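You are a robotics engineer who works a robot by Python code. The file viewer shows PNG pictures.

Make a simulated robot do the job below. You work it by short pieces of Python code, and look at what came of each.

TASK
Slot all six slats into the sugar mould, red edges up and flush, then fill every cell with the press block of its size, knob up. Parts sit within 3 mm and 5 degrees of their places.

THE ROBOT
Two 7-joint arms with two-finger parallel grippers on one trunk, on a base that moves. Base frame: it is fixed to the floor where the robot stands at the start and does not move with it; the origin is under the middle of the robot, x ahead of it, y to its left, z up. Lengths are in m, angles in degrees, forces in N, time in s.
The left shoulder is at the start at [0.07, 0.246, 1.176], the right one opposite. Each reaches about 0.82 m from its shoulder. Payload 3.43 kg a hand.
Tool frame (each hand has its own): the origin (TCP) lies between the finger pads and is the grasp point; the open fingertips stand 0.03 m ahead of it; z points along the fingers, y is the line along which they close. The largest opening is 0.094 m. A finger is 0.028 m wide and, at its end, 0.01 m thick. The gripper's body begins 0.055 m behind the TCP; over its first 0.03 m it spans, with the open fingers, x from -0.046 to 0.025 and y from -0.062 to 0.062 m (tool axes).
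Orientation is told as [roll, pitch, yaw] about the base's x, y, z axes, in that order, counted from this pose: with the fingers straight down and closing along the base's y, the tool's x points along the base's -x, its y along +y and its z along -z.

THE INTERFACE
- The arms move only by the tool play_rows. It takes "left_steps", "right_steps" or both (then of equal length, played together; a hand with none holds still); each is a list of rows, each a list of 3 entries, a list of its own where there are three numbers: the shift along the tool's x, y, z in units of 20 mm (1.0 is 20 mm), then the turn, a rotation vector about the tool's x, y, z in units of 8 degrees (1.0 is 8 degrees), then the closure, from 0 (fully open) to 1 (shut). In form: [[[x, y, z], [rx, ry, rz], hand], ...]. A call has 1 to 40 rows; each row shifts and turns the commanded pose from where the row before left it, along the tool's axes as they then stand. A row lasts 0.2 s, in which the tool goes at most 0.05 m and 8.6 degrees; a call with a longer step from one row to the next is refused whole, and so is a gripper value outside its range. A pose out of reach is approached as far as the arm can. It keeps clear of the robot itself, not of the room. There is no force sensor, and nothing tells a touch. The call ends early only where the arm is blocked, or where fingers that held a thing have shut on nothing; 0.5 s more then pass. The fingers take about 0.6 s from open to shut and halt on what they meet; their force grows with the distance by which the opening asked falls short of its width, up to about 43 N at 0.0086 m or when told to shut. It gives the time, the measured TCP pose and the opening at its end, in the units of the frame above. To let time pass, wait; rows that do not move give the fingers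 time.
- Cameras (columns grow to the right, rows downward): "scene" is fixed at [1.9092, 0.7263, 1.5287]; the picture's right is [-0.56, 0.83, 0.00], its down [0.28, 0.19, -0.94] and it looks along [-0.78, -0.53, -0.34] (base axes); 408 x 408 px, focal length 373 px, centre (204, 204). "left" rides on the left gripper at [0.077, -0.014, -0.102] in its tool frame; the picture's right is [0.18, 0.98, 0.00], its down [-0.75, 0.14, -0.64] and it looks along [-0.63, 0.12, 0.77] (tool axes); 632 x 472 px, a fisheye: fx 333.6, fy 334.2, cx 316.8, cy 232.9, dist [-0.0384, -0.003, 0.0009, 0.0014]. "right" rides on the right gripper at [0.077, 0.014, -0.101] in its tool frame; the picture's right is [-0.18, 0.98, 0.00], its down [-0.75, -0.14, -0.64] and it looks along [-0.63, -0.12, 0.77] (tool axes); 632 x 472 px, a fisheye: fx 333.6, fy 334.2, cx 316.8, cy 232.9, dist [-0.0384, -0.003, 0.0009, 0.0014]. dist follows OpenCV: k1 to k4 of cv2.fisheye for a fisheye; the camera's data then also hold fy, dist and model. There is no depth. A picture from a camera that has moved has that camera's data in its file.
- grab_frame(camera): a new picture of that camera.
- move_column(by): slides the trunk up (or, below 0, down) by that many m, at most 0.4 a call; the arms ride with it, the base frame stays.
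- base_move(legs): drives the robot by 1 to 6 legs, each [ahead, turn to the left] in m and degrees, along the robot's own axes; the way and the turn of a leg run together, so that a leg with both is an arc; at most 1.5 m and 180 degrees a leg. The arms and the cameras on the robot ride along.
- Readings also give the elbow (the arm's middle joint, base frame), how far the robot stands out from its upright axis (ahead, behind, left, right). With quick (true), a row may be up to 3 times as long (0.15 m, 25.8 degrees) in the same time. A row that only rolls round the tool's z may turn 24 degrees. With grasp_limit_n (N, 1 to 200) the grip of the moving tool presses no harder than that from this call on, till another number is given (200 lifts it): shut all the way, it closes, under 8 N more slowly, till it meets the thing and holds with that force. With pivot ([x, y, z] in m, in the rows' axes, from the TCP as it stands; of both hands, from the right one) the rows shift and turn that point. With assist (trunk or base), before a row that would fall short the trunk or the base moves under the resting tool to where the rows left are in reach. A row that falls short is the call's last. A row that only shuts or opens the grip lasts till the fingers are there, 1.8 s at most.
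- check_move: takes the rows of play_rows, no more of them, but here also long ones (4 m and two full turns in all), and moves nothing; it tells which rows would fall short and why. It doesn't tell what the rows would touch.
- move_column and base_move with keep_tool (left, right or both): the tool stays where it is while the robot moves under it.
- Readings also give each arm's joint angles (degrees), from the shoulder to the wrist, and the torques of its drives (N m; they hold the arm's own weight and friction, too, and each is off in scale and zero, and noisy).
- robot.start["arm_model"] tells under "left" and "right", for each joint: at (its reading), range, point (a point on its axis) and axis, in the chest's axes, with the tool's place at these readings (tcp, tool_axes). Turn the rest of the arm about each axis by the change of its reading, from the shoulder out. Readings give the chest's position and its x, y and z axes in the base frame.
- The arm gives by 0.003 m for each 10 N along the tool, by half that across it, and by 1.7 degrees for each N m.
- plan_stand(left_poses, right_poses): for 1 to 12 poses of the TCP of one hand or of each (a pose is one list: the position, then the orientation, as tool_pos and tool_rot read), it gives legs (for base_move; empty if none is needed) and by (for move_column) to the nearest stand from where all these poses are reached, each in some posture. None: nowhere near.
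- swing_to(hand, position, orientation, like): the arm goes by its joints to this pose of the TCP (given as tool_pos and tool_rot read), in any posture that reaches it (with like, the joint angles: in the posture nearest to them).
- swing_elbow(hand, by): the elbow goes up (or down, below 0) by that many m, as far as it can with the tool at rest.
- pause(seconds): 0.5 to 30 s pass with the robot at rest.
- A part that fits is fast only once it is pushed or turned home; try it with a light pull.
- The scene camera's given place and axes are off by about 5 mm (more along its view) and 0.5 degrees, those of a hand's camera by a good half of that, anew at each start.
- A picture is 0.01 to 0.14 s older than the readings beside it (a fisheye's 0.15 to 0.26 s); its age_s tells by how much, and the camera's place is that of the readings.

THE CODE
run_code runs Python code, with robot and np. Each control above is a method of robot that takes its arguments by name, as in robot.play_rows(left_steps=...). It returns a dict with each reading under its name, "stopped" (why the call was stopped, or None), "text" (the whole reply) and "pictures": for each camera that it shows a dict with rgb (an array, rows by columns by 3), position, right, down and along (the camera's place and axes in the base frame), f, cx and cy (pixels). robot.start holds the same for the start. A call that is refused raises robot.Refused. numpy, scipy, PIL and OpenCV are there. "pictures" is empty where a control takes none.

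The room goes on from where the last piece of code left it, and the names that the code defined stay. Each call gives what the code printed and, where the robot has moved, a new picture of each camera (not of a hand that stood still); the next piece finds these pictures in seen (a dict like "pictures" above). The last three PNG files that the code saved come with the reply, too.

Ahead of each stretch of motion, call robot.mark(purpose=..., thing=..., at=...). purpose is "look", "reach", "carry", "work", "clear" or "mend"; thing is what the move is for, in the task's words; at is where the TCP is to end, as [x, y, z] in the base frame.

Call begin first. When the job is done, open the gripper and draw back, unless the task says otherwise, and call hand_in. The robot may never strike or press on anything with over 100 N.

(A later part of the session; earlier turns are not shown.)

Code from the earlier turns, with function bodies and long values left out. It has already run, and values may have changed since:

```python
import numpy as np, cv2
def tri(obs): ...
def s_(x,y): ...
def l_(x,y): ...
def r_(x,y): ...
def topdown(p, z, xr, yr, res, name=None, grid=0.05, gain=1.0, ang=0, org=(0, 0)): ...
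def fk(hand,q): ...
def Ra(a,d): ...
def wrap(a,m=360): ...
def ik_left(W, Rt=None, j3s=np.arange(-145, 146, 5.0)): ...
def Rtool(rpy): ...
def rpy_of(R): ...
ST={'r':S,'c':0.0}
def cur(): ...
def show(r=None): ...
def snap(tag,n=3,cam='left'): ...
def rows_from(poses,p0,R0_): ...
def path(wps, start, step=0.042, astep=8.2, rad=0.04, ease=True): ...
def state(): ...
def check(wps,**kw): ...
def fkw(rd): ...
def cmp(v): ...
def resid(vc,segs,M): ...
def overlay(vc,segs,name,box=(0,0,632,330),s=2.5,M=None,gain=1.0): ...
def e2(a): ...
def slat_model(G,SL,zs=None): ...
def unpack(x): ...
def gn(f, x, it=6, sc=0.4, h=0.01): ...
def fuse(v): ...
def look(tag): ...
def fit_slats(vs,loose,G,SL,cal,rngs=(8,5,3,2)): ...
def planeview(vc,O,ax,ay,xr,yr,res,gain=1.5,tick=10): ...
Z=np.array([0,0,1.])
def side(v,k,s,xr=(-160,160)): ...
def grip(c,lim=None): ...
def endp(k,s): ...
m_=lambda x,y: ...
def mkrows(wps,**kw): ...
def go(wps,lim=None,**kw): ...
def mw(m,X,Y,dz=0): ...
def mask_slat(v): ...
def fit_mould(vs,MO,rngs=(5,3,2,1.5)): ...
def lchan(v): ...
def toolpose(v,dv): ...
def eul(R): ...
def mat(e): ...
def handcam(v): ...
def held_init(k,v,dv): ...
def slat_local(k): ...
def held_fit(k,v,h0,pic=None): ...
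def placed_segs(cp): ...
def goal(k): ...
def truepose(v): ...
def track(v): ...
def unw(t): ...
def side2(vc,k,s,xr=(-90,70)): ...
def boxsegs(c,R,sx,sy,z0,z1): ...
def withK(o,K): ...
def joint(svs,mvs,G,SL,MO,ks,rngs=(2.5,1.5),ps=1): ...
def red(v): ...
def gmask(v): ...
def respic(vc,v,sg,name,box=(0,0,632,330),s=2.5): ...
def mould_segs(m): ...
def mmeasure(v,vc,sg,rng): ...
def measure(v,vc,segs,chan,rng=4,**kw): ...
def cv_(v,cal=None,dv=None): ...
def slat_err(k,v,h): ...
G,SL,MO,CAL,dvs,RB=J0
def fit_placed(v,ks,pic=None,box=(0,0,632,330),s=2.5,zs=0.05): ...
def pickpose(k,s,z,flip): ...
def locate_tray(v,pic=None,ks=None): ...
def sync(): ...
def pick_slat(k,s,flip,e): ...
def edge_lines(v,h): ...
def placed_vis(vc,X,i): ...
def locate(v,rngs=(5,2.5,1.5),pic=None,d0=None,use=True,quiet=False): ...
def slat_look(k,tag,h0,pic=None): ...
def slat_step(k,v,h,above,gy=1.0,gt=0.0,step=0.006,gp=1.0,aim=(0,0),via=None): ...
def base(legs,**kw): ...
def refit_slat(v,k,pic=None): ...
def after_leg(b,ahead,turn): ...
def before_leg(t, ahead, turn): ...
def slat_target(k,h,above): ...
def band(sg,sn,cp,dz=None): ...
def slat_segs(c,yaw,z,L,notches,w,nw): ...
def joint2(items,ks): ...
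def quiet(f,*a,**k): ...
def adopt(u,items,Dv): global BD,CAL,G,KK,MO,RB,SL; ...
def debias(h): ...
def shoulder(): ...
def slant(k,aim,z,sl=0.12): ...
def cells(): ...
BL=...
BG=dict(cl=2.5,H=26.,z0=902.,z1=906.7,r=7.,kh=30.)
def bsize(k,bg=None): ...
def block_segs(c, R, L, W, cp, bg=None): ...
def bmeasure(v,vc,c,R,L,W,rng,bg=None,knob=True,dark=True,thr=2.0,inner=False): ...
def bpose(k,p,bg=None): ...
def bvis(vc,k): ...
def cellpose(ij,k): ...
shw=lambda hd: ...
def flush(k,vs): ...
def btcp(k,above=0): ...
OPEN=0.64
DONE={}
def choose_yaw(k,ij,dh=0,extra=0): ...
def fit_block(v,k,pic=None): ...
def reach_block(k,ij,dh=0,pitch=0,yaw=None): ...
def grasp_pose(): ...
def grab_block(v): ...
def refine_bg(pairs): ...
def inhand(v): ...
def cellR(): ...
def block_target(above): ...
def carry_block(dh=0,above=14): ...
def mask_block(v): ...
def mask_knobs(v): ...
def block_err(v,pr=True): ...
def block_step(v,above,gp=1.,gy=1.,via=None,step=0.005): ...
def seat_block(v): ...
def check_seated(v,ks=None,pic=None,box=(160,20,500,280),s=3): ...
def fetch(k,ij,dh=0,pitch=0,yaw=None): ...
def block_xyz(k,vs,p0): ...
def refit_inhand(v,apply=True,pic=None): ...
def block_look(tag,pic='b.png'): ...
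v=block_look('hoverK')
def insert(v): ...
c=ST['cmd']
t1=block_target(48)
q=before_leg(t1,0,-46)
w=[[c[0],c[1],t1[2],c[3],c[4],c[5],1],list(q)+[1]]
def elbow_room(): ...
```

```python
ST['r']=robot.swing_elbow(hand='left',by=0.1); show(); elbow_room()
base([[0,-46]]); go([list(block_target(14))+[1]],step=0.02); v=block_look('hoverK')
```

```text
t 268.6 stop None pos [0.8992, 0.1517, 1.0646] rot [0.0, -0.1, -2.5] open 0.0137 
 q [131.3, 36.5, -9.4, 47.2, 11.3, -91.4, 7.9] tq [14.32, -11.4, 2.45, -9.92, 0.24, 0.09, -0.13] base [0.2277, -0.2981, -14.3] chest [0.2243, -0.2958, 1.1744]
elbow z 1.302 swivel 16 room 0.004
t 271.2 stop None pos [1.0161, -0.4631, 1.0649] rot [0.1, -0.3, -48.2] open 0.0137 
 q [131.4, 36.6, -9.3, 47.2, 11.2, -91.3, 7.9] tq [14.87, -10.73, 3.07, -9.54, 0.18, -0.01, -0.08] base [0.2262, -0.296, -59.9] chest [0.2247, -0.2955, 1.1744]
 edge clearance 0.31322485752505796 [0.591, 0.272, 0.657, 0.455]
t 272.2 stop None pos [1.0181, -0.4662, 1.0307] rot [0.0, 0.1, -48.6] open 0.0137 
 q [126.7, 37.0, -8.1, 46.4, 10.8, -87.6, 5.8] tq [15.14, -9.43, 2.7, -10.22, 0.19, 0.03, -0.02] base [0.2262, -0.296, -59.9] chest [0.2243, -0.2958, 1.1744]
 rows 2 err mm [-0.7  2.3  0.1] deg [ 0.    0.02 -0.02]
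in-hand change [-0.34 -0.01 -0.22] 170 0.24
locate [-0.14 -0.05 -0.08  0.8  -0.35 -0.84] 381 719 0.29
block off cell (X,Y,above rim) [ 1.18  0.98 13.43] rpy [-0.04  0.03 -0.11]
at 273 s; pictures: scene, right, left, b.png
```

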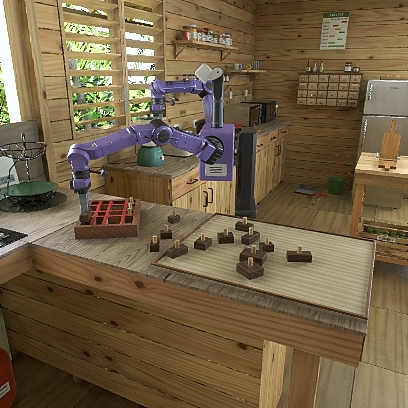

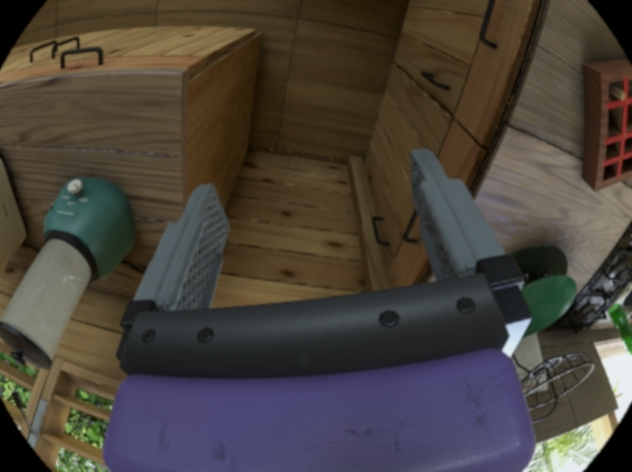

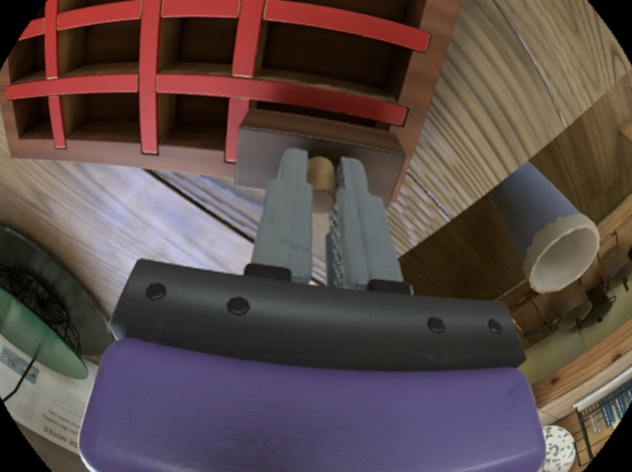

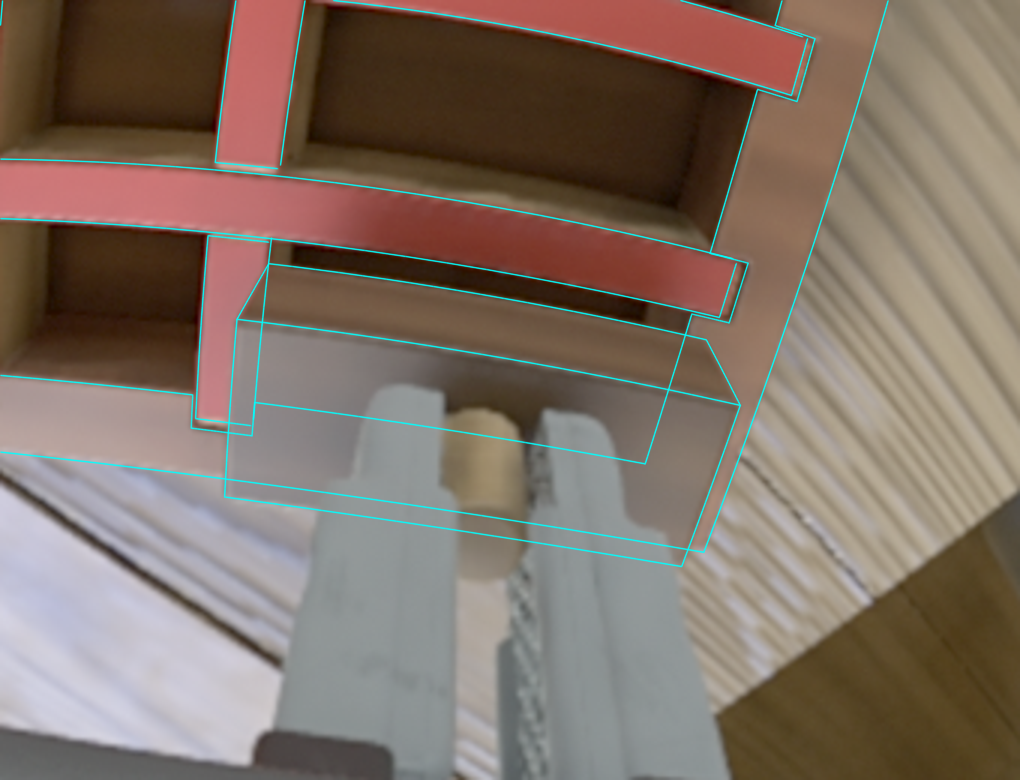

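```python
def around(a,b):
    # a via point that keeps the hand clear of the shoulder
    a,b=np.array(a,float),np.array(b,float); s=shoulder()[:2]; d=b[:2]-a[:2]; f=np.clip((s-a[:2])@d/(d@d),0,1); m=a+f*(b-a); r=np.linalg.norm(m[:2]-s)
    need=min(np.linalg.norm(a[:2]-s),np.linalg.norm(b[:2]-s),0.34)
    if r>need-0.02: return []
    m[:2]=s+(m[:2]-s)/r*(need+0.01); return [list(m)]
def reach_block(k,ij,dh=0,pitch=0,yaw=None):
    y,py=choose_yaw(k,ij,dh) if yaw is None else yaw; c=ST['cmd']; ST['job']=dict(k=k,ij=ij,y=y,py=py,pitch=pitch)
    t=grasp_pose(); robot.mark(purpose='reach',thing='press block %d x %d mm'%BL[k][3:5],at=list(t[:3]))
    t0=t.copy(); t[2]+=0.030; t1=t.copy(); t1[2]=max(1.035,t[2]+0.02); a=[c[0],c[1],max(c[2],1.035),c[3],c[4],c[5],ST['c']]
    w=([a] if c[2]<1.02 else [])+around(a,list(t1)+[OPEN])+[list(t1)+[OPEN],list(t)+[OPEN]]
    r=check(w+[list(t0)+[OPEN]],rad=0.028,step=0.047); assert 'every row' in r['text']
    go(w,rad=0.028,step=0.047); v=look('aboveK%d'%k); v['dv']=np.zeros(6); fit_block(v,k,'a.png'); elbow_room(); return v
def carry_block(above=14):
    J=ST['job']; robot.mark(purpose='carry',thing='press block %d x %d mm into its cell'%BL[J['k']][3:5],at=list(block_target(-34)[:3]))
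    c=ST['cmd']; t1=block_target(48); t=block_target(above); up_=[c[0],c[1],t1[2],c[3],c[4],c[5],1]
    w=[up_]+around(up_,list(t1)+[1])+[list(t1)+[1],list(t)+[1]]; assert 'every row' in check(w+[list(block_target(-34))+[1]],rad=0.022,step=0.047)['text']; go(w,rad=0.022,step=0.047); elbow_room()
insert(v)
fetch(6,(2,0)); carry_block(); v=block_look('hoverK')
```

```text
t 274.0 stop None pos [1.0185, -0.469, 1.0133] rot [0.0, 0.2, -48.5] open 0.0137 
 q [124.9, 37.2, -7.7, 46.7, 10.5, -85.4, 4.9] tq [14.8, -8.91, 2.79, -10.48, 0.16, 0.1, -0.1] base [0.2262, -0.296, -59.9] chest [0.2244, -0.2958, 1.1744]
 rows 5 err mm [-0.1  0.5  0.2] deg [0.   0.12 0.02]
in-hand change [-0.76 -0.02  0.28] 159 0.31
locate [-0.13 -0.07 -0.07  0.34  0.92 -0.49] 377 680 0.34
block off cell (X,Y,above rim) [-0.09  0.05 -3.71] rpy [-0.06  0.05 -0.09]
t 275.8 stop None pos [1.0189, -0.468, 0.986] rot [0.0, 0.3, -48.4] open 0.0137 
 q [121.4, 37.6, -6.9, 46.4, 10.2, -82.1, 3.3] tq [15.28, -10.06, 3.04, -9.73, 0.3, 0.52, -0.07] base [0.2262, -0.296, -59.9] chest [0.2239, -0.2953, 1.1744]
 rows 5 err mm [0.3 1.5 2.5] deg [0.   0.22 0.12]
t 276.4 stop None pos [1.02, -0.4687, 0.9837] rot [0.0, 0.3, -48.4] open 0.0336 
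 q [121.3, 37.6, -6.8, 46.4, 10.2, -82.0, 3.2] tq [15.02, -9.11, 2.45, -10.0, 0.2, -0.01, 0.01] base [0.2262, -0.2961, -59.9] chest [0.2243, -0.2958, 1.1744]
19 rows: every row is in reach
t 280.6 stop None pos [0.7539, 0.2099, 1.0048] rot [-0.3, 0.2, -38.9] open 0.0336 
 q [149.0, 68.0, -128.4, 77.2, 94.2, -92.1, -101.4] tq [-3.59, -20.53, -6.83, -4.11, 0.16, 0.09, -0.09] base [0.2262, -0.296, -59.9] chest [0.2244, -0.2963, 1.1745]
 rows 18 err mm [-1.6 -1.   1.1] deg [-0.3   0.2   0.15]
block 6 shift [ 0.14 -0.27  0.08] 163 0.31
elbow z 1.259 swivel -64 room 0.095
t 282.3 stop None pos [0.7555, 0.2121, 0.9737] rot [-0.2, 0.2, -38.9] open 0.0336 
 q [148.7, 70.3, -125.2, 76.7, 93.2, -87.6, -103.1] tq [-3.69, -19.72, -6.87, -4.2, 0.05, 0.12, -0.13] base [0.2262, -0.296, -59.9] chest [0.2243, -0.2956, 1.1745]
 rows 4 err mm [-1.7  0.6  1. ] deg [-0.2   0.2   0.15]
t 283.3 stop None pos [0.7558, 0.2123, 0.9741] rot [-0.3, 0.2, -38.9] open 0.0134 
 q [148.7, 70.3, -125.3, 76.6, 93.2, -87.7, -102.9] tq [-2.98, -19.75, -7.29, -4.78, 0.16, 0.13, -0.02] base [0.2262, -0.296, -59.9] chest [0.2244, -0.2956, 1.1745]
block 6 shift [0.66 0.53 0.17] 76 0.2
in hand [  1.33   0.3  -67.87] [-0.   -0.21  0.02] open 0.0134
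21 rows: every row is in reach
t 288.4 stop None pos [0.9608, -0.5175, 1.0313] rot [0.2, 0.1, 42.0] open 0.0134 
 q [109.5, -0.4, -66.7, 60.8, 90.9, -97.1, 77.4] tq [17.69, -3.48, -6.1, -4.84, 0.22, 0.1, -0.12] base [0.2262, -0.296, -59.9] chest [0.2241, -0.2956, 1.1745]
 rows 20 err mm [0.4 3.2 1.1] deg [ 0.2  -0.11  0.29]
elbow z 1.258 swivel -62 room 0.070
in-hand change [-0.02 -0.22  0.03] 73 0.2
locate [-0.06  0.04 -0.01  0.3  -1.02 -0.14] 396 796 0.24
block off cell (X,Y,above rim) [ 1.6   0.58 14.89] rpy [ 0.12 -0.05  0.33]
at 289 s; pictures: scene, left, a.png, b.png
```

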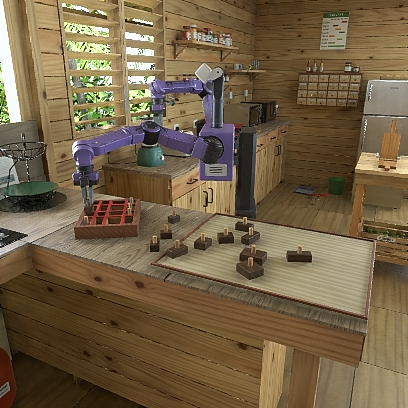

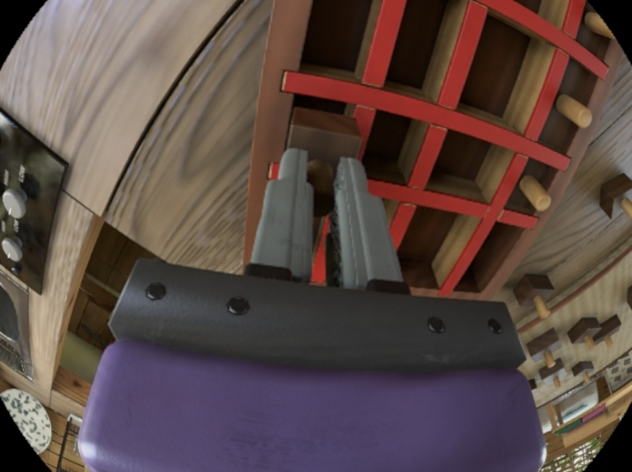

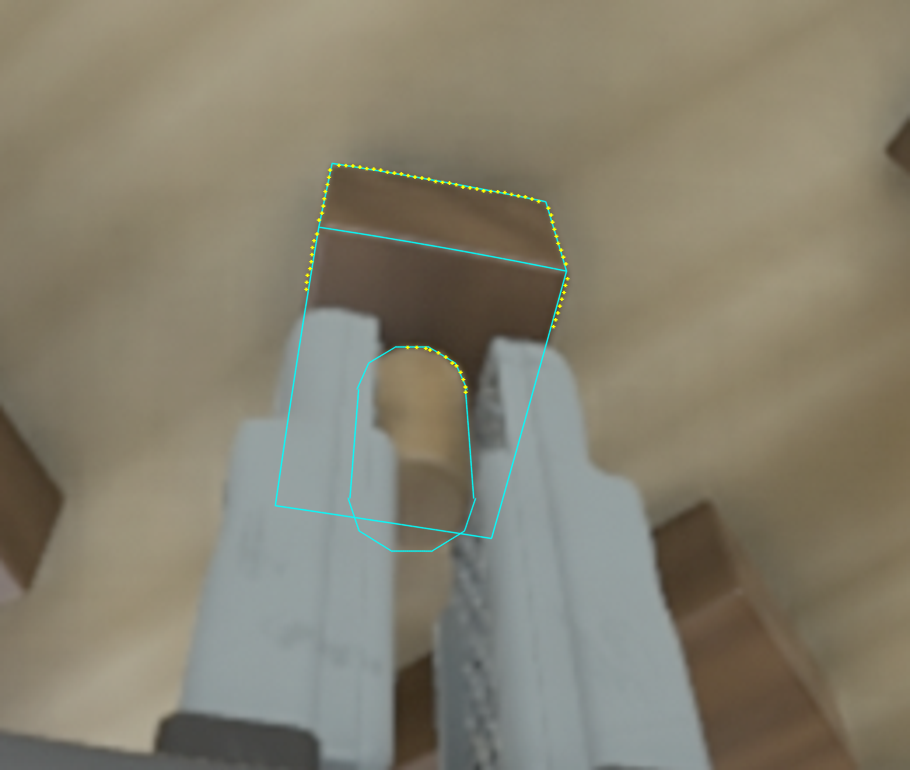

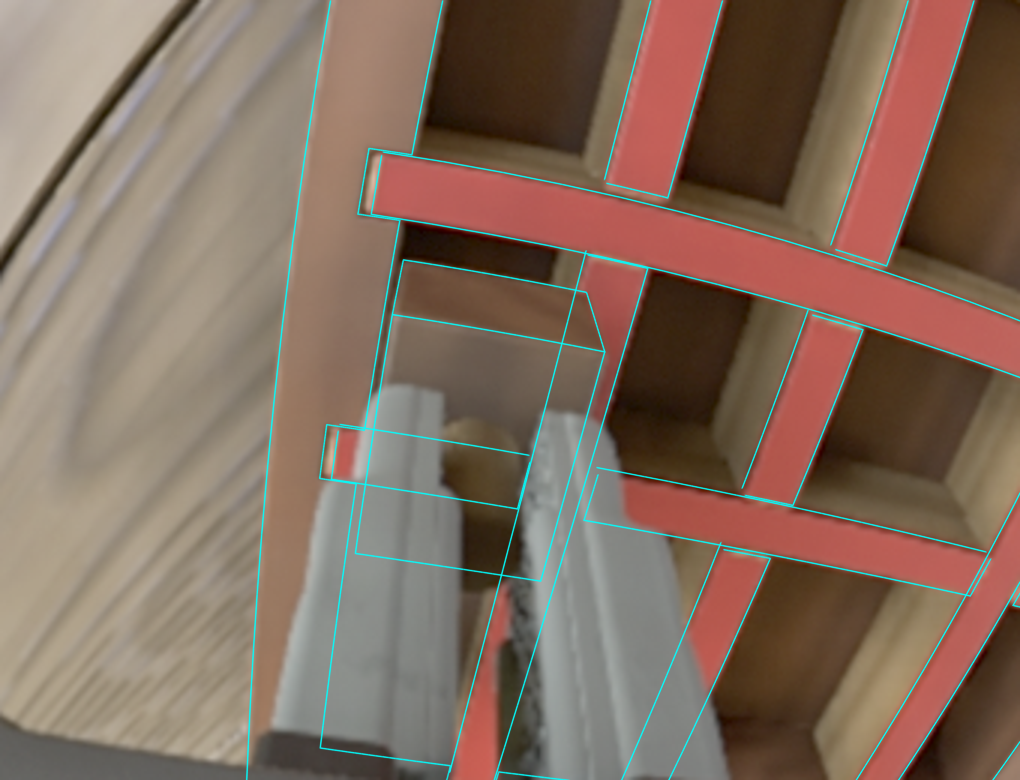

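```python
insert(v)
fetch(10,(3,1)); carry_block(); v=block_look('hoverK'); check_seated(v,pic='c.png',box=(0,0,632,330),s=2)
```

```text
t 290.2 stop None pos [0.9604, -0.5206, 1.0126] rot [0.2, 0.1, 42.0] open 0.0134 
 q [108.0, -0.3, -65.8, 60.8, 90.8, -95.0, 76.5] tq [17.78, -1.84, -6.14, -4.56, 0.1, 0.09, -0.01] base [0.2262, -0.296, -59.9] chest [0.2242, -0.296, 1.1744]
 rows 5 err mm [0.6 1.2 1.2] deg [ 0.2  -0.11  0.45]
in-hand change [-0.68 -0.19 -0.29] 57 0.14
locate [-0.05  0.04 -0.01  0.49 -0.3   0.43] 336 786 0.25
block off cell (X,Y,above rim) [-0.11 -0.79 -3.33] rpy [0.12 0.02 0.37]
t 292.0 stop None pos [0.9607, -0.5204, 0.9827] rot [0.2, 0.1, 42.0] open 0.0134 
 q [104.6, -0.5, -65.7, 61.2, 92.3, -92.1, 74.6] tq [17.48, -2.07, -5.97, -4.26, 0.26, 0.08, -0.13] base [0.2262, -0.296, -59.9] chest [0.2242, -0.2957, 1.1739]
 rows 5 err mm [1.1 1.1 1.4] deg [ 0.2  -0.11  0.45]
t 292.6 stop None pos [0.9609, -0.5207, 0.9825] rot [0.2, 0.1, 42.0] open 0.0336 
 q [104.6, -0.5, -65.7, 61.2, 92.3, -92.1, 74.6] tq [17.05, -1.56, -6.13, -4.51, 0.14, 0.07, -0.07] base [0.2262, -0.296, -59.9] chest [0.2245, -0.2971, 1.1732]
18 rows: every row is in reach
t 296.8 stop None pos [0.7143, 0.1237, 1.005] rot [0.2, 0.1, -3.9] open 0.0336 
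 q [128.7, 53.9, -111.2, 104.3, 96.8, -88.1, -78.1] tq [-0.7, -13.02, -7.4, -3.31, 0.17, 0.12, -0.09] base [0.2262, -0.296, -59.9] chest [0.2231, -0.2971, 1.176]
 rows 18 err mm [-1.7 -0.8  1.3] deg [0.2 0.1 0.4]
block 10 shift [ 0.14 -0.4  -0.4 ] 210 0.21
elbow z 1.277 swivel -66 room 0.136
t 298.4 stop None pos [0.7156, 0.1238, 0.9727] rot [0.1, 0.2, -3.9] open 0.0336 
 q [128.3, 55.7, -107.0, 104.1, 96.7, -83.1, -80.2] tq [-1.1, -12.81, -7.46, -3.15, 0.16, 0.13, -0.12] base [0.2262, -0.296, -59.9] chest [0.2244, -0.2956, 1.1757]
 rows 4 err mm [-2.  -1.3 -0.1] deg [0.1 0.2 0.4]
t 299.6 stop None pos [0.7159, 0.1237, 0.9725] rot [0.1, 0.2, -3.9] open 0.0139 
 q [128.3, 55.7, -107.0, 104.0, 96.7, -83.1, -80.2] tq [-0.04, -11.63, -7.42, -3.99, 0.13, 0.06, -0.06] base [0.2262, -0.296, -59.9] chest [0.2242, -0.2957, 1.1757]
block 10 shift [-0.65 -0.6   0.2 ] 115 0.25
in hand [ -0.15   0.26 -66.83] [ 0.   -0.17 -0.59] open 0.0139
18 rows: every row is in reach
t 304.1 stop None pos [0.9879, -0.4306, 1.03] rot [0.0, 0.2, 42.8] open 0.0139 
 q [109.5, 5.2, -71.7, 66.0, 93.4, -97.1, 66.2] tq [15.86, -4.13, -6.7, -4.67, 0.2, 0.16, -0.13] base [0.2262, -0.296, -59.9] chest [0.2241, -0.296, 1.1745]
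 rows 17 err mm [0.7 1.5 0.8] deg [0.   0.03 0.47]
elbow z 1.263 swivel -63 room 0.079
in-hand change [-0.02  0.23 -0.09] 113 0.25
locate [-0.09 -0.05 -0.23  0.19 -0.79  0.71] 518 596 0.22
block off cell (X,Y,above rim) [ 0.8  -1.3  15.39] rpy [-0.01  0.01  0.19]
seated 5 [-0.3   0.08 -1.64] 53
seated 2 [0. 0. 0.] 0
seated 8 [0. 0. 0.] 0
seated 11 [-0.29 -0.73 -2.01] 47
seated 6 [ 0.25 -0.09  0.85] 16
at 305 s; pictures: scene, left, a.png, b.png, c.png
```

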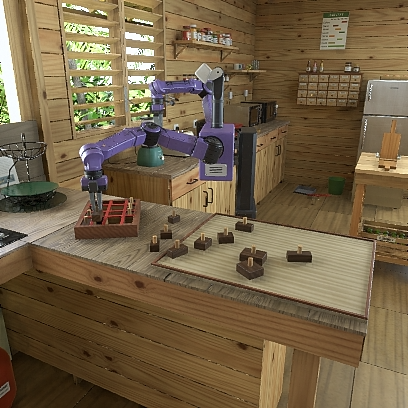

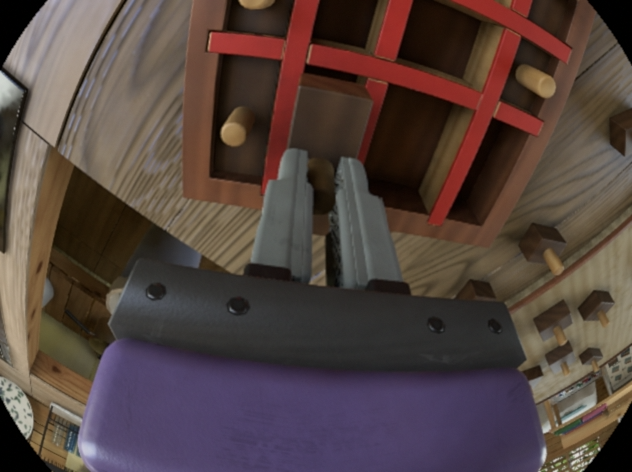

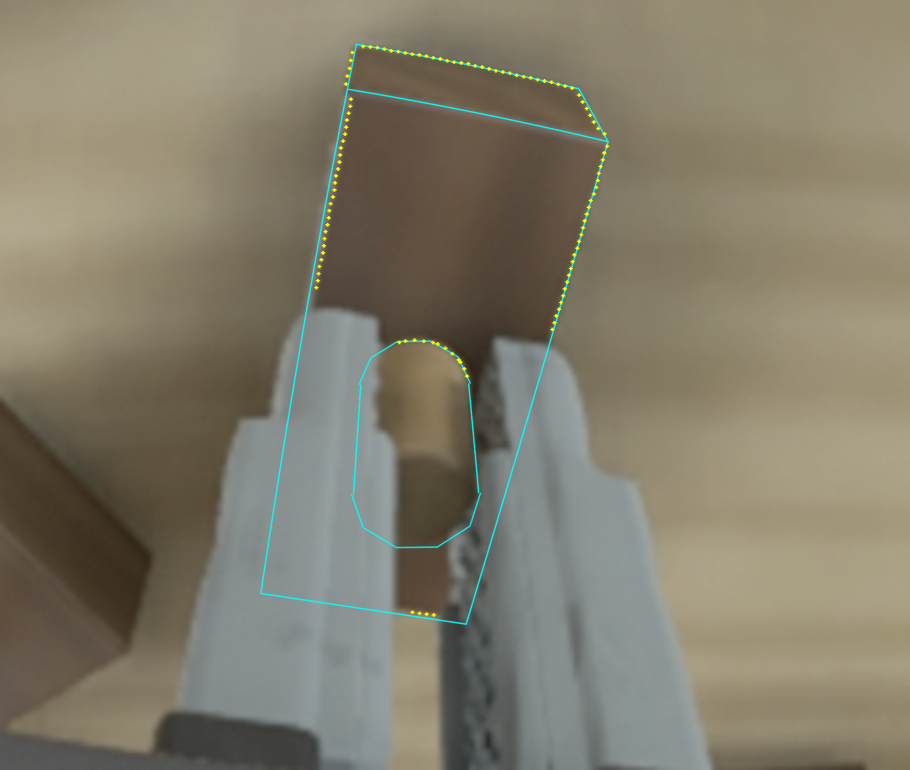

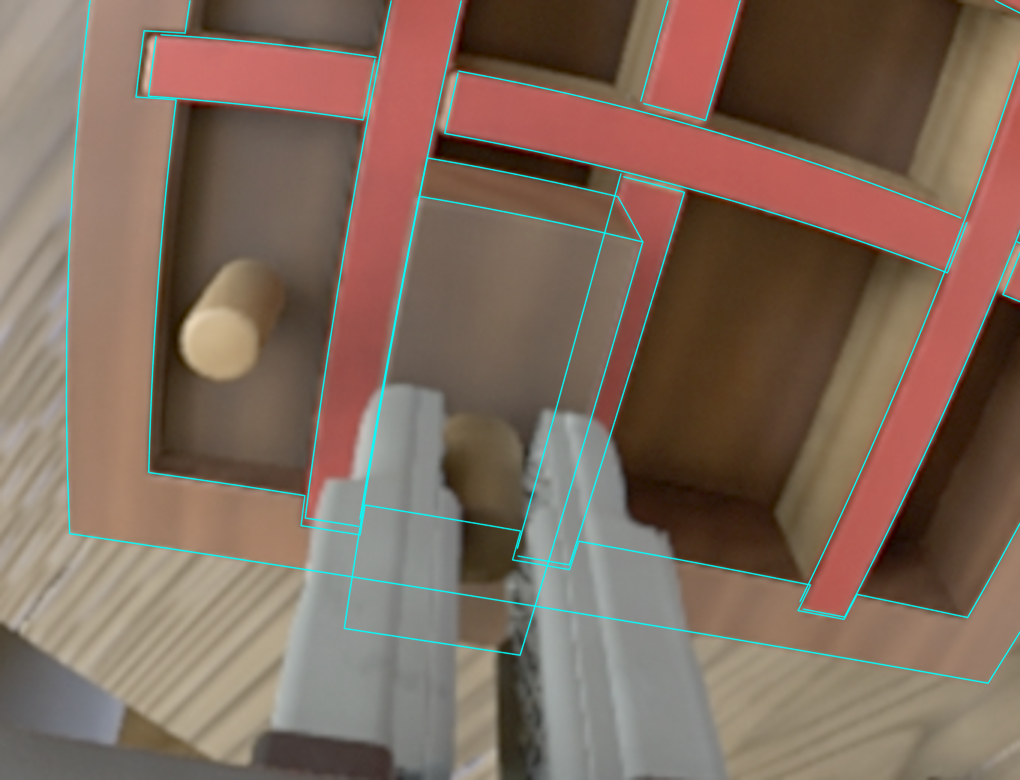

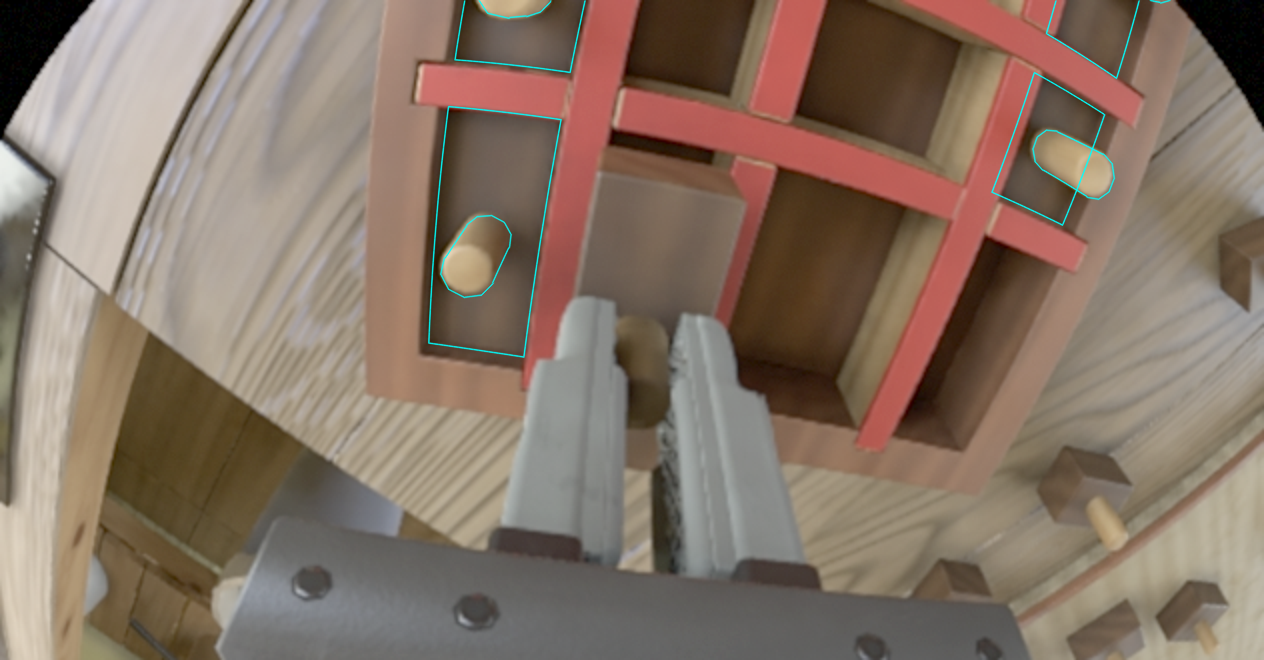

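```python
KD=16.
def seat_block(v):
    J=ST['job']; block_step(v,-34.2,gp=0.4,gy=0,step=0.008)
    robot.mark(purpose='clear',thing='press block in its cell',at=list(ST['cmd'][:2])+[1.035])
    grip(OPEN); DONE[J['k']]=cellpose(J['ij'],J['k'])
insert(v)
fetch(7,(1,0)); carry_block(); v=block_look('hoverK')
```

```text
t 306.0 stop None pos [0.9862, -0.4316, 1.011] rot [0.1, 0.2, 42.7] open 0.0139 
 q [108.0, 4.9, -70.6, 67.3, 93.4, -94.4, 64.4] tq [15.46, -3.96, -6.83, -4.39, 0.17, 0.18, -0.1] base [0.2262, -0.296, -59.9] chest [0.2243, -0.2962, 1.1745]
 rows 5 err mm [-0.   0.2  1.2] deg [0.1  0.03 0.47]
in-hand change [ 0.35 -0.07  0.15] 107 0.23
locate [-0.09  0.01 -0.19  0.62 -0.79 -0.19] 543 633 0.23
block off cell (X,Y,above rim) [-0.74  0.4  -4.92] rpy [-0.01  0.06  0.18]
t 307.9 stop None pos [0.9874, -0.4299, 0.9818] rot [0.1, 0.2, 42.7] open 0.0139 
 q [104.8, 4.9, -70.0, 67.6, 95.2, -92.0, 62.5] tq [15.5, -2.69, -6.91, -4.74, 0.09, 0.18, -0.09] base [0.2262, -0.296, -59.9] chest [0.2234, -0.2953, 1.1736]
 rows 5 err mm [0.9 1.8 1.3] deg [0.1  0.03 0.47]
t 308.4 stop None pos [0.9875, -0.43, 0.9816] rot [0.1, 0.2, 42.7] open 0.0336 
 q [104.8, 5.0, -70.0, 67.6, 95.2, -92.0, 62.5] tq [15.37, -2.73, -6.63, -4.5, 0.17, 0.08, -0.07] base [0.2262, -0.296, -59.9] chest [0.2234, -0.2953, 1.1736]
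16 rows: every row is in reach
t 312.2 stop None pos [0.6313, 0.0507, 1.008] rot [0.1, -0.1, 9.3] open 0.0336 
 q [119.8, 44.7, -109.2, 128.9, 101.6, -89.3, -79.7] tq [0.6, -8.03, -6.41, -2.72, 0.1, 0.19, -0.03] base [0.2262, -0.296, -59.9] chest [0.225, -0.2968, 1.1745]
 rows 16 err mm [-4.1 -1.7  3.3] deg [ 0.1  -0.1   0.35]
block 7 shift [ 0.38 -0.24  0.25] 157 0.15
elbow z 1.276 swivel -69 room 0.171
t 314.0 stop None pos [0.6387, 0.0524, 0.9729] rot [0.1, 0.0, 9.4] open 0.0336 
 q [120.2, 46.6, -103.2, 127.8, 103.1, -83.3, -81.8] tq [1.25, -7.45, -6.35, -2.8, 0.16, 0.14, -0.12] base [0.2262, -0.296, -59.9] chest [0.2234, -0.2954, 1.1752]
 rows 4 err mm [-1.2 -1.2  1.2] deg [0.1  0.   0.45]
t 315.1 stop None pos [0.6389, 0.0525, 0.9734] rot [0.1, 0.0, 9.4] open 0.0137 
 q [120.3, 46.6, -103.3, 127.7, 103.0, -83.3, -81.7] tq [1.18, -7.8, -6.84, -2.88, 0.15, 0.01, -0.06] base [0.2262, -0.296, -59.9] chest [0.2233, -0.2955, 1.1752]
block 7 shift [-0.21 -0.65 -0.05] 150 0.22
in hand [ -3.06   0.2  -67.02] [-0.06 -0.   89.74] open 0.0137
20 rows: every row is in reach
t 320.0 stop None pos [0.9098, -0.5686, 1.0301] rot [0.0, 0.1, -48.0] open 0.0137 
 q [106.0, -12.0, -72.4, 66.5, 101.2, -101.0, -7.7] tq [17.53, -1.82, -6.86, -3.67, 0.17, 0.17, -0.07] base [0.2262, -0.296, -59.9] chest [0.2232, -0.2953, 1.175]
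 rows 19 err mm [0.7 1.7 0.7] deg [0.   0.04 0.  ]
elbow z 1.245 swivel -70 room 0.095
in-hand change [-0.13 -0.18 -0.24] 153 0.22
locate [-0.06  0.    0.02 -0.2  -0.8  -0.33] 494 816 0.25
block off cell (X,Y,above rim) [ 0.49 -0.36 13.84] rpy [-0.01  0.03 -0.1 ]
at 320 s; pictures: scene, left, a.png, b.png
```

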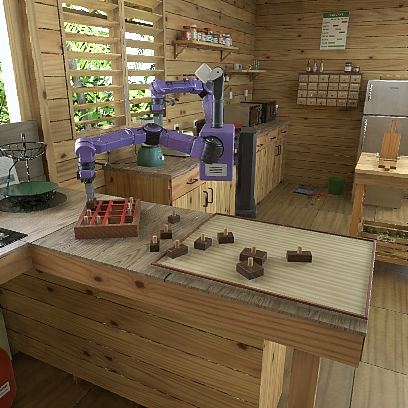

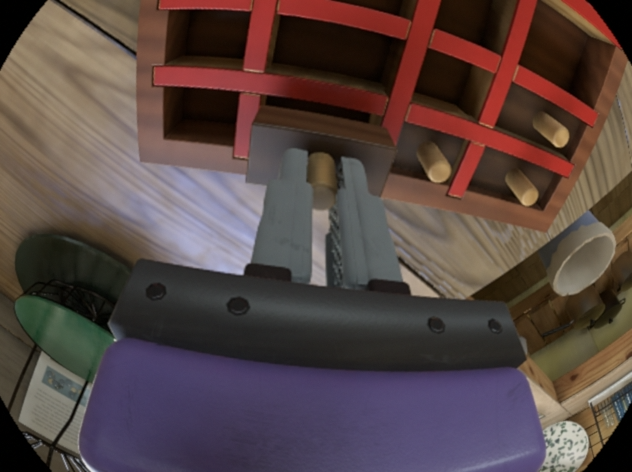

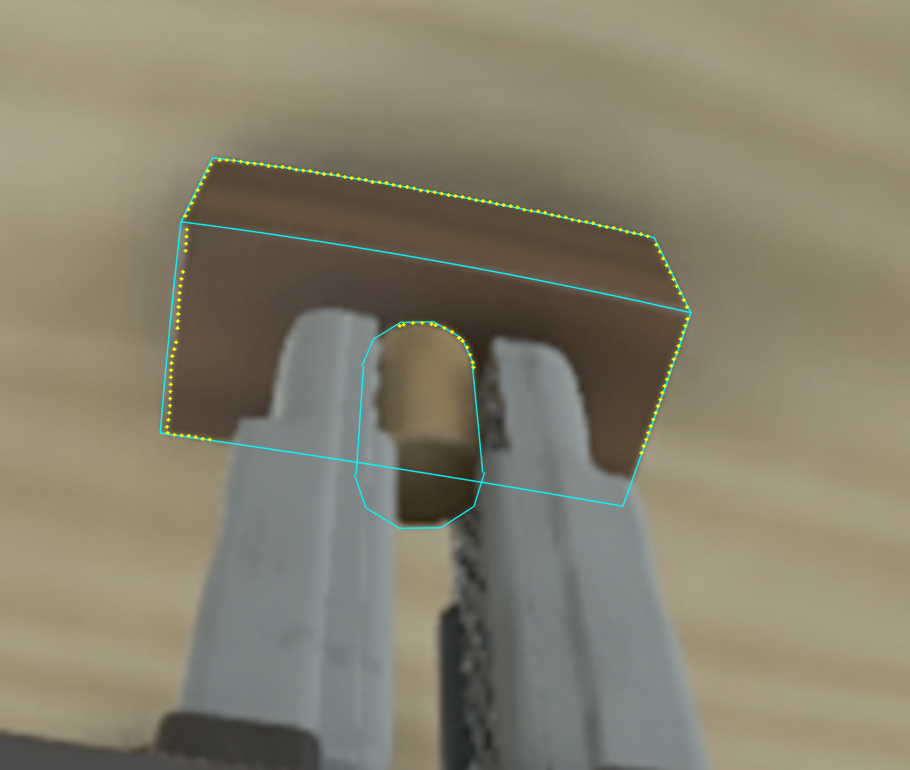

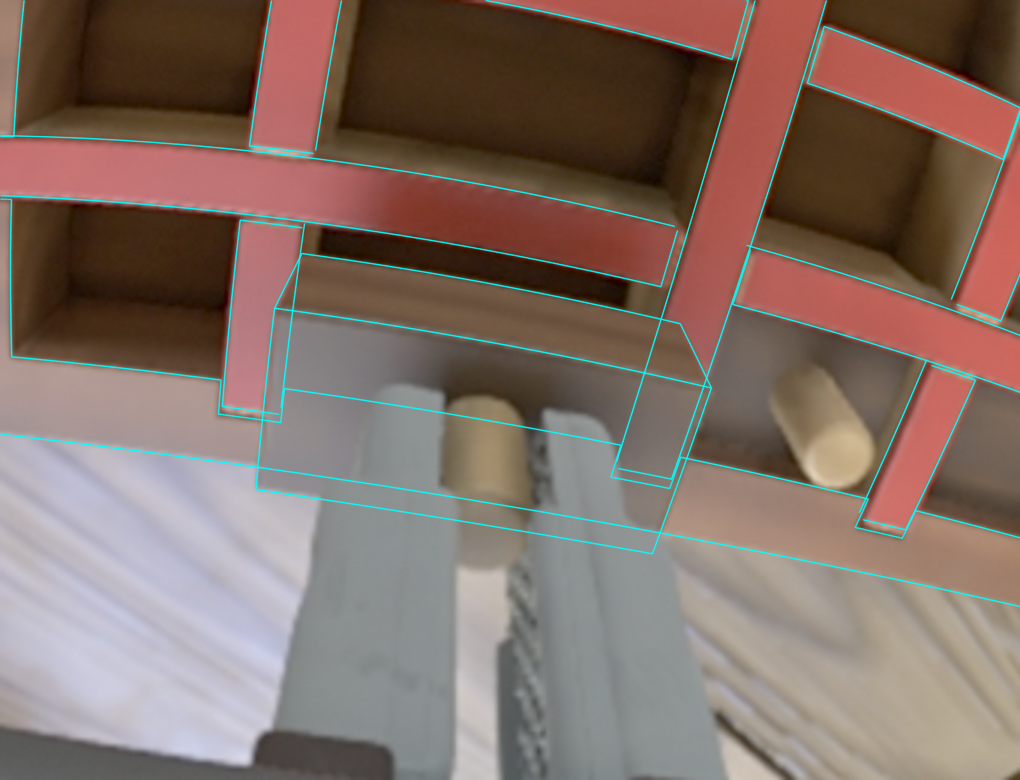

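```python
def grab_block(v):
    e=quiet(track,v); t=grasp_pose(); t[:3]-=0.7*e[:3]
    go([list(t)+[OPEN]],step=0.014); grip(1,lim=25)
    return look('gripK%d'%ST['job']['k'])
insert(v)
fetch(3,(0,0)); carry_block(); v=block_look('hoverK')
```

```text
t 321.8 stop None pos [0.909, -0.5697, 1.0127] rot [0.0, 0.2, -48.0] open 0.0137 
 q [104.6, -12.0, -71.8, 66.8, 101.0, -99.0, -9.0] tq [17.5, -1.64, -6.67, -4.31, 0.2, 0.17, -0.07] base [0.2262, -0.296, -59.9] chest [0.2232, -0.2955, 1.175]
 rows 5 err mm [0.3 0.6 1.2] deg [ 0.    0.14 -0.04]
in-hand change [-0.03 -0.03 -0.93] 135 0.46
locate [-0.03 -0.03 -0.01  0.2   0.23 -0.18] 511 824 0.27
block off cell (X,Y,above rim) [ 0.56  0.23 -2.56] rpy [ 0.07 -0.04 -0.13]
t 323.6 stop None pos [0.9089, -0.57, 0.982] rot [0.0, 0.3, -47.9] open 0.0137 
 q [101.0, -12.2, -71.9, 66.9, 102.7, -96.3, -10.5] tq [17.84, -1.74, -6.81, -4.32, 0.37, 0.62, 0.06] base [0.2262, -0.296, -59.9] chest [0.2244, -0.2952, 1.1747]
 rows 5 err mm [0.3 0.5 2.1] deg [0.   0.24 0.06]
t 324.4 stop None pos [0.9095, -0.5709, 0.9823] rot [-0.1, 0.2, -47.4] open 0.0335 
 q [101.0, -12.2, -71.8, 66.9, 102.7, -96.1, -10.1] tq [17.3, -1.33, -6.94, -2.73, 0.11, -0.09, -0.1] base [0.2262, -0.296, -59.9] chest [0.2249, -0.2956, 1.1747]
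12 rows: every row is in reach
t 327.3 stop None pos [0.8596, -0.1783, 0.9941] rot [-0.2, 0.1, -46.5] open 0.0335 
 q [104.3, 5.9, -85.4, 113.5, 107.6, -94.7, -75.9] tq [9.65, -3.38, -7.8, -2.32, 0.15, 0.18, -0.04] base [0.2262, -0.296, -59.9] chest [0.2239, -0.2955, 1.174]
 rows 12 err mm [-1.8  1.9  2.4] deg [-0.2  0.1 -0. ]
block 3 shift [-0.79 -0.38  0.44] 128 0.54
elbow z 1.241 swivel -75 room 0.181
t 328.9 stop None pos [0.8622, -0.1817, 0.9603] rot [-0.2, 0.2, -46.5] open 0.0335 
 q [102.3, 6.5, -81.1, 113.3, 109.3, -90.8, -77.8] tq [10.03, -2.05, -7.56, -2.28, 0.14, 0.13, -0.03] base [0.2262, -0.296, -59.9] chest [0.2243, -0.2952, 1.174]
 rows 4 err mm [ 0.4  0.1 -0.1] deg [-0.2  0.2 -0. ]
t 330.2 stop None pos [0.8625, -0.1819, 0.9599] rot [-0.3, 0.0, -46.4] open 0.0135 
 q [101.5, 6.5, -81.3, 113.2, 110.2, -91.4, -77.4] tq [10.13, -2.97, -7.79, -1.7, 0.09, 0.07, -0.09] base [0.2262, -0.296, -59.9] chest [0.2245, -0.2957, 1.1742]
block 3 shift [ 0.25 -0.3  -1.38] 63 0.29
in hand [ -1.47   0.26 -67.07] [ 0.   -0.13 -1.05] open 0.0135
16 rows: every row is in reach
t 335.3 stop None pos [0.8528, -0.6149, 1.0308] rot [0.1, 0.0, 43.0] open 0.0135 
 q [123.1, -11.7, -42.8, 71.1, 67.8, -83.3, 90.0] tq [17.52, -1.79, -4.88, -7.05, 0.17, 0.13, -0.14] base [0.2262, -0.296, -59.9] chest [0.2236, -0.2958, 1.174]
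 rows 15 err mm [-1.8  0.1  1.4] deg [ 0.1  -0.13  0.21]
elbow z 1.313 swivel -41 room 0.038
in-hand change [-0.01 -0.06 -0.36] 81 0.41
locate [-0.11 -0.    0.07  1.28 -1.02 -0.35] 306 307 0.26
block off cell (X,Y,above rim) [-1.22 -0.97 15.5 ] rpy [-0.11 -0.01 -0.02]
at 336 s; pictures: scene, left, a.png, b.png
```

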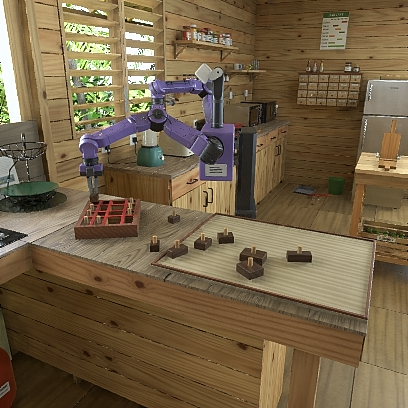

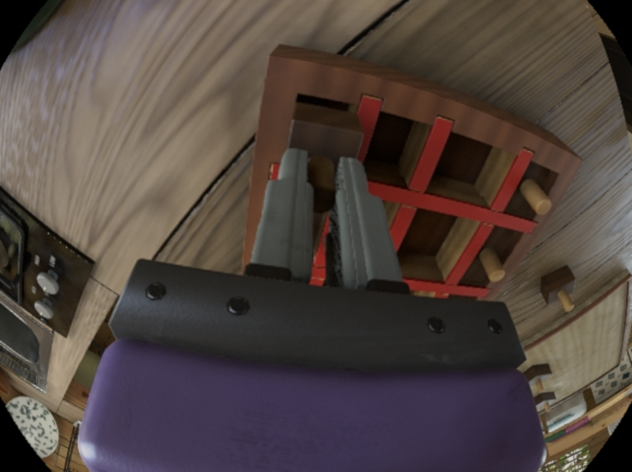

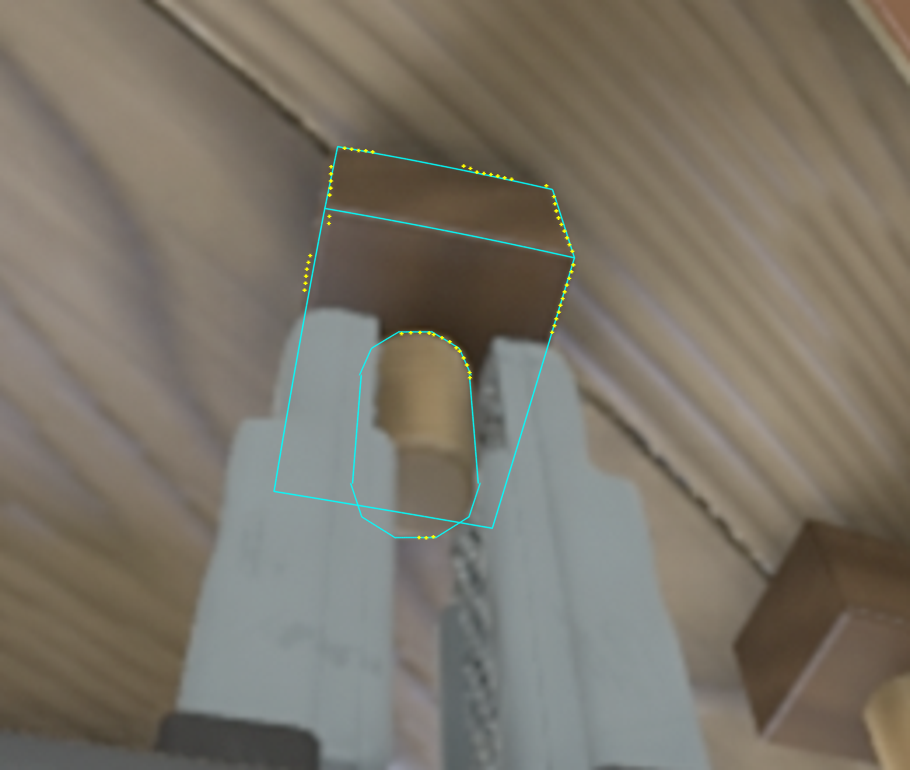

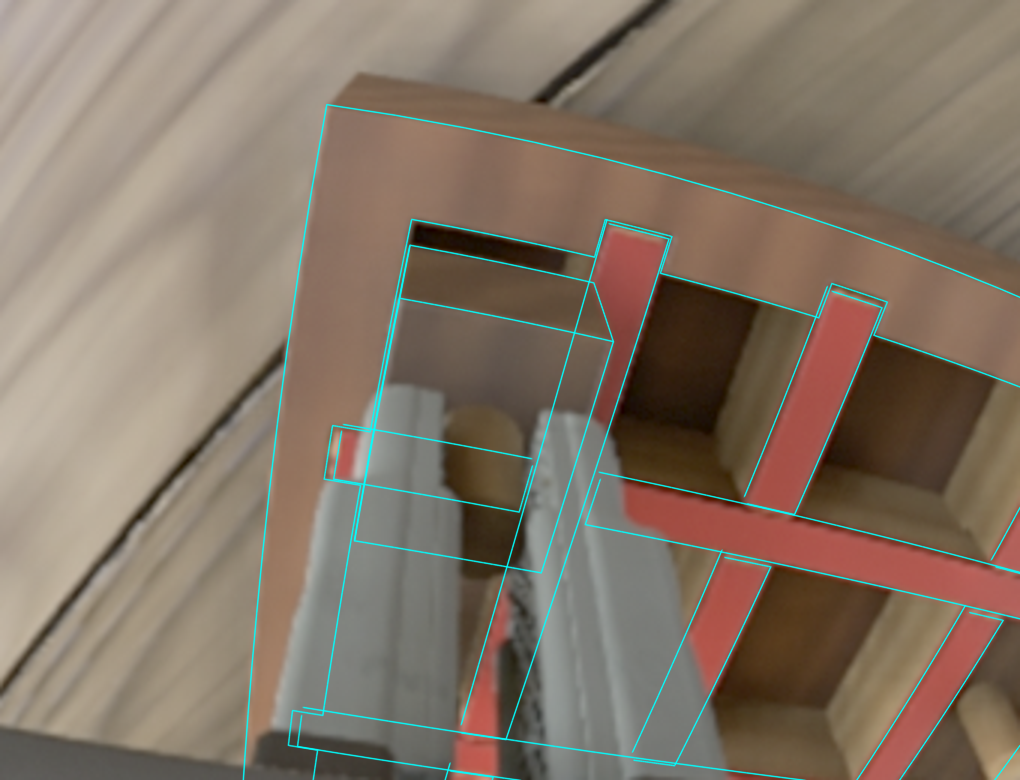

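```python
insert(v)
fetch(9,(1,1)); carry_block(); v=block_look('hover9')
```

```text
t 337.3 stop None pos [0.856, -0.6147, 1.0107] rot [0.2, 0.0, 43.0] open 0.0135 
 q [120.8, -12.1, -43.4, 71.7, 69.2, -81.2, 88.0] tq [17.47, -1.82, -5.14, -6.83, 0.16, 0.12, -0.11] base [0.2262, -0.296, -59.9] chest [0.2252, -0.2952, 1.1744]
 rows 5 err mm [ 1.2 -0.8  0.8] deg [ 0.2  -0.13  0.2 ]
in-hand change [-0.57 -0.35  0.07] 77 0.22
locate [-0.12 -0.07  0.02 -0.87 -0.15  0.25] 259 282 0.28
block off cell (X,Y,above rim) [ 0.28 -0.46 -4.46] rpy [-0.12 -0.05 -0.06]
t 339.1 stop None pos [0.8557, -0.6151, 0.9816] rot [0.2, 0.0, 43.0] open 0.0135 
 q [118.2, -11.6, -42.5, 71.8, 69.0, -77.5, 86.2] tq [17.1, -0.85, -4.99, -6.85, 0.18, 0.2, -0.06] base [0.2262, -0.296, -59.9] chest [0.225, -0.2951, 1.1744]
 rows 5 err mm [ 1.1 -1.3  1.4] deg [ 0.2  -0.13  0.2 ]
t 339.7 stop None pos [0.8558, -0.6151, 0.9813] rot [0.2, 0.0, 43.0] open 0.0335 
 q [118.1, -11.6, -42.5, 71.8, 69.0, -77.5, 86.2] tq [17.18, -1.38, -4.69, -6.79, 0.15, 0.16, -0.05] base [0.2262, -0.296, -59.9] chest [0.2251, -0.295, 1.1744]
16 rows: every row is in reach
t 343.3 stop None pos [0.9656, -0.0338, 1.005] rot [-0.1, 0.0, -12.5] open 0.0335 
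 q [148.5, 43.8, -81.1, 74.9, 49.2, -72.2, -30.5] tq [4.05, -19.91, -2.94, -8.31, 0.18, 0.11, -0.09] base [0.2262, -0.296, -59.9] chest [0.2252, -0.2956, 1.1745]
 rows 15 err mm [-3.3  0.5  0.3] deg [-0.1   0.    0.17]
block 9 shift [-0.45 -1.7  -0.12] 192 0.23
elbow z 1.334 swivel -25 room 0.016
t 344.9 stop None pos [0.9688, -0.0355, 0.9752] rot [-0.1, -0.1, -12.4] open 0.0335 
 q [146.3, 46.7, -77.9, 74.1, 48.2, -68.4, -31.3] tq [4.99, -18.86, -2.88, -7.58, 0.07, 0.13, -0.12] base [0.2262, -0.296, -59.9] chest [0.2254, -0.2949, 1.1744]
 rows 4 err mm [-2.1  0.9  0.7] deg [-0.1  -0.1   0.27]
t 346.1 stop None pos [0.9689, -0.0351, 0.9753] rot [-0.1, -0.1, -12.4] open 0.0135 
 q [146.3, 46.8, -77.9, 74.0, 48.2, -68.5, -31.2] tq [4.8, -18.95, -2.35, -8.67, 0.18, 0.04, -0.02] base [0.2262, -0.296, -59.9] chest [0.2252, -0.2949, 1.1744]
block 9 shift [-0.4   0.98  0.13] 108 0.27
in hand [ -0.86   0.49 -68.73] [-0.    0.1  -0.27] open 0.0135
16 rows: every row is in reach
t 350.2 stop None pos [0.8763, -0.5312, 1.0338] rot [0.1, -0.3, 42.3] open 0.0135 
 q [126.2, -11.2, -49.4, 83.6, 70.4, -80.7, 74.5] tq [16.03, -3.3, -5.06, -6.68, 0.22, 0.1, -0.07] base [0.2262, -0.296, -59.9] chest [0.2252, -0.295, 1.1748]
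 rows 15 err mm [0.3 0.5 2.7] deg [ 0.1  -0.2   0.29]
elbow z 1.330 swivel -44 room 0.052
in-hand change [-0.04  0.42 -0.08] 103 0.24
locate [ 0.02 -0.04 -0.13 -0.33 -1.11  0.24] 524 687 0.29
block off cell (X,Y,above rim) [-0.16 -0.33 17.01] rpy [ 0.18 -0.17  0.12]
at 351 s; pictures: scene, left, a.png, b.png
```

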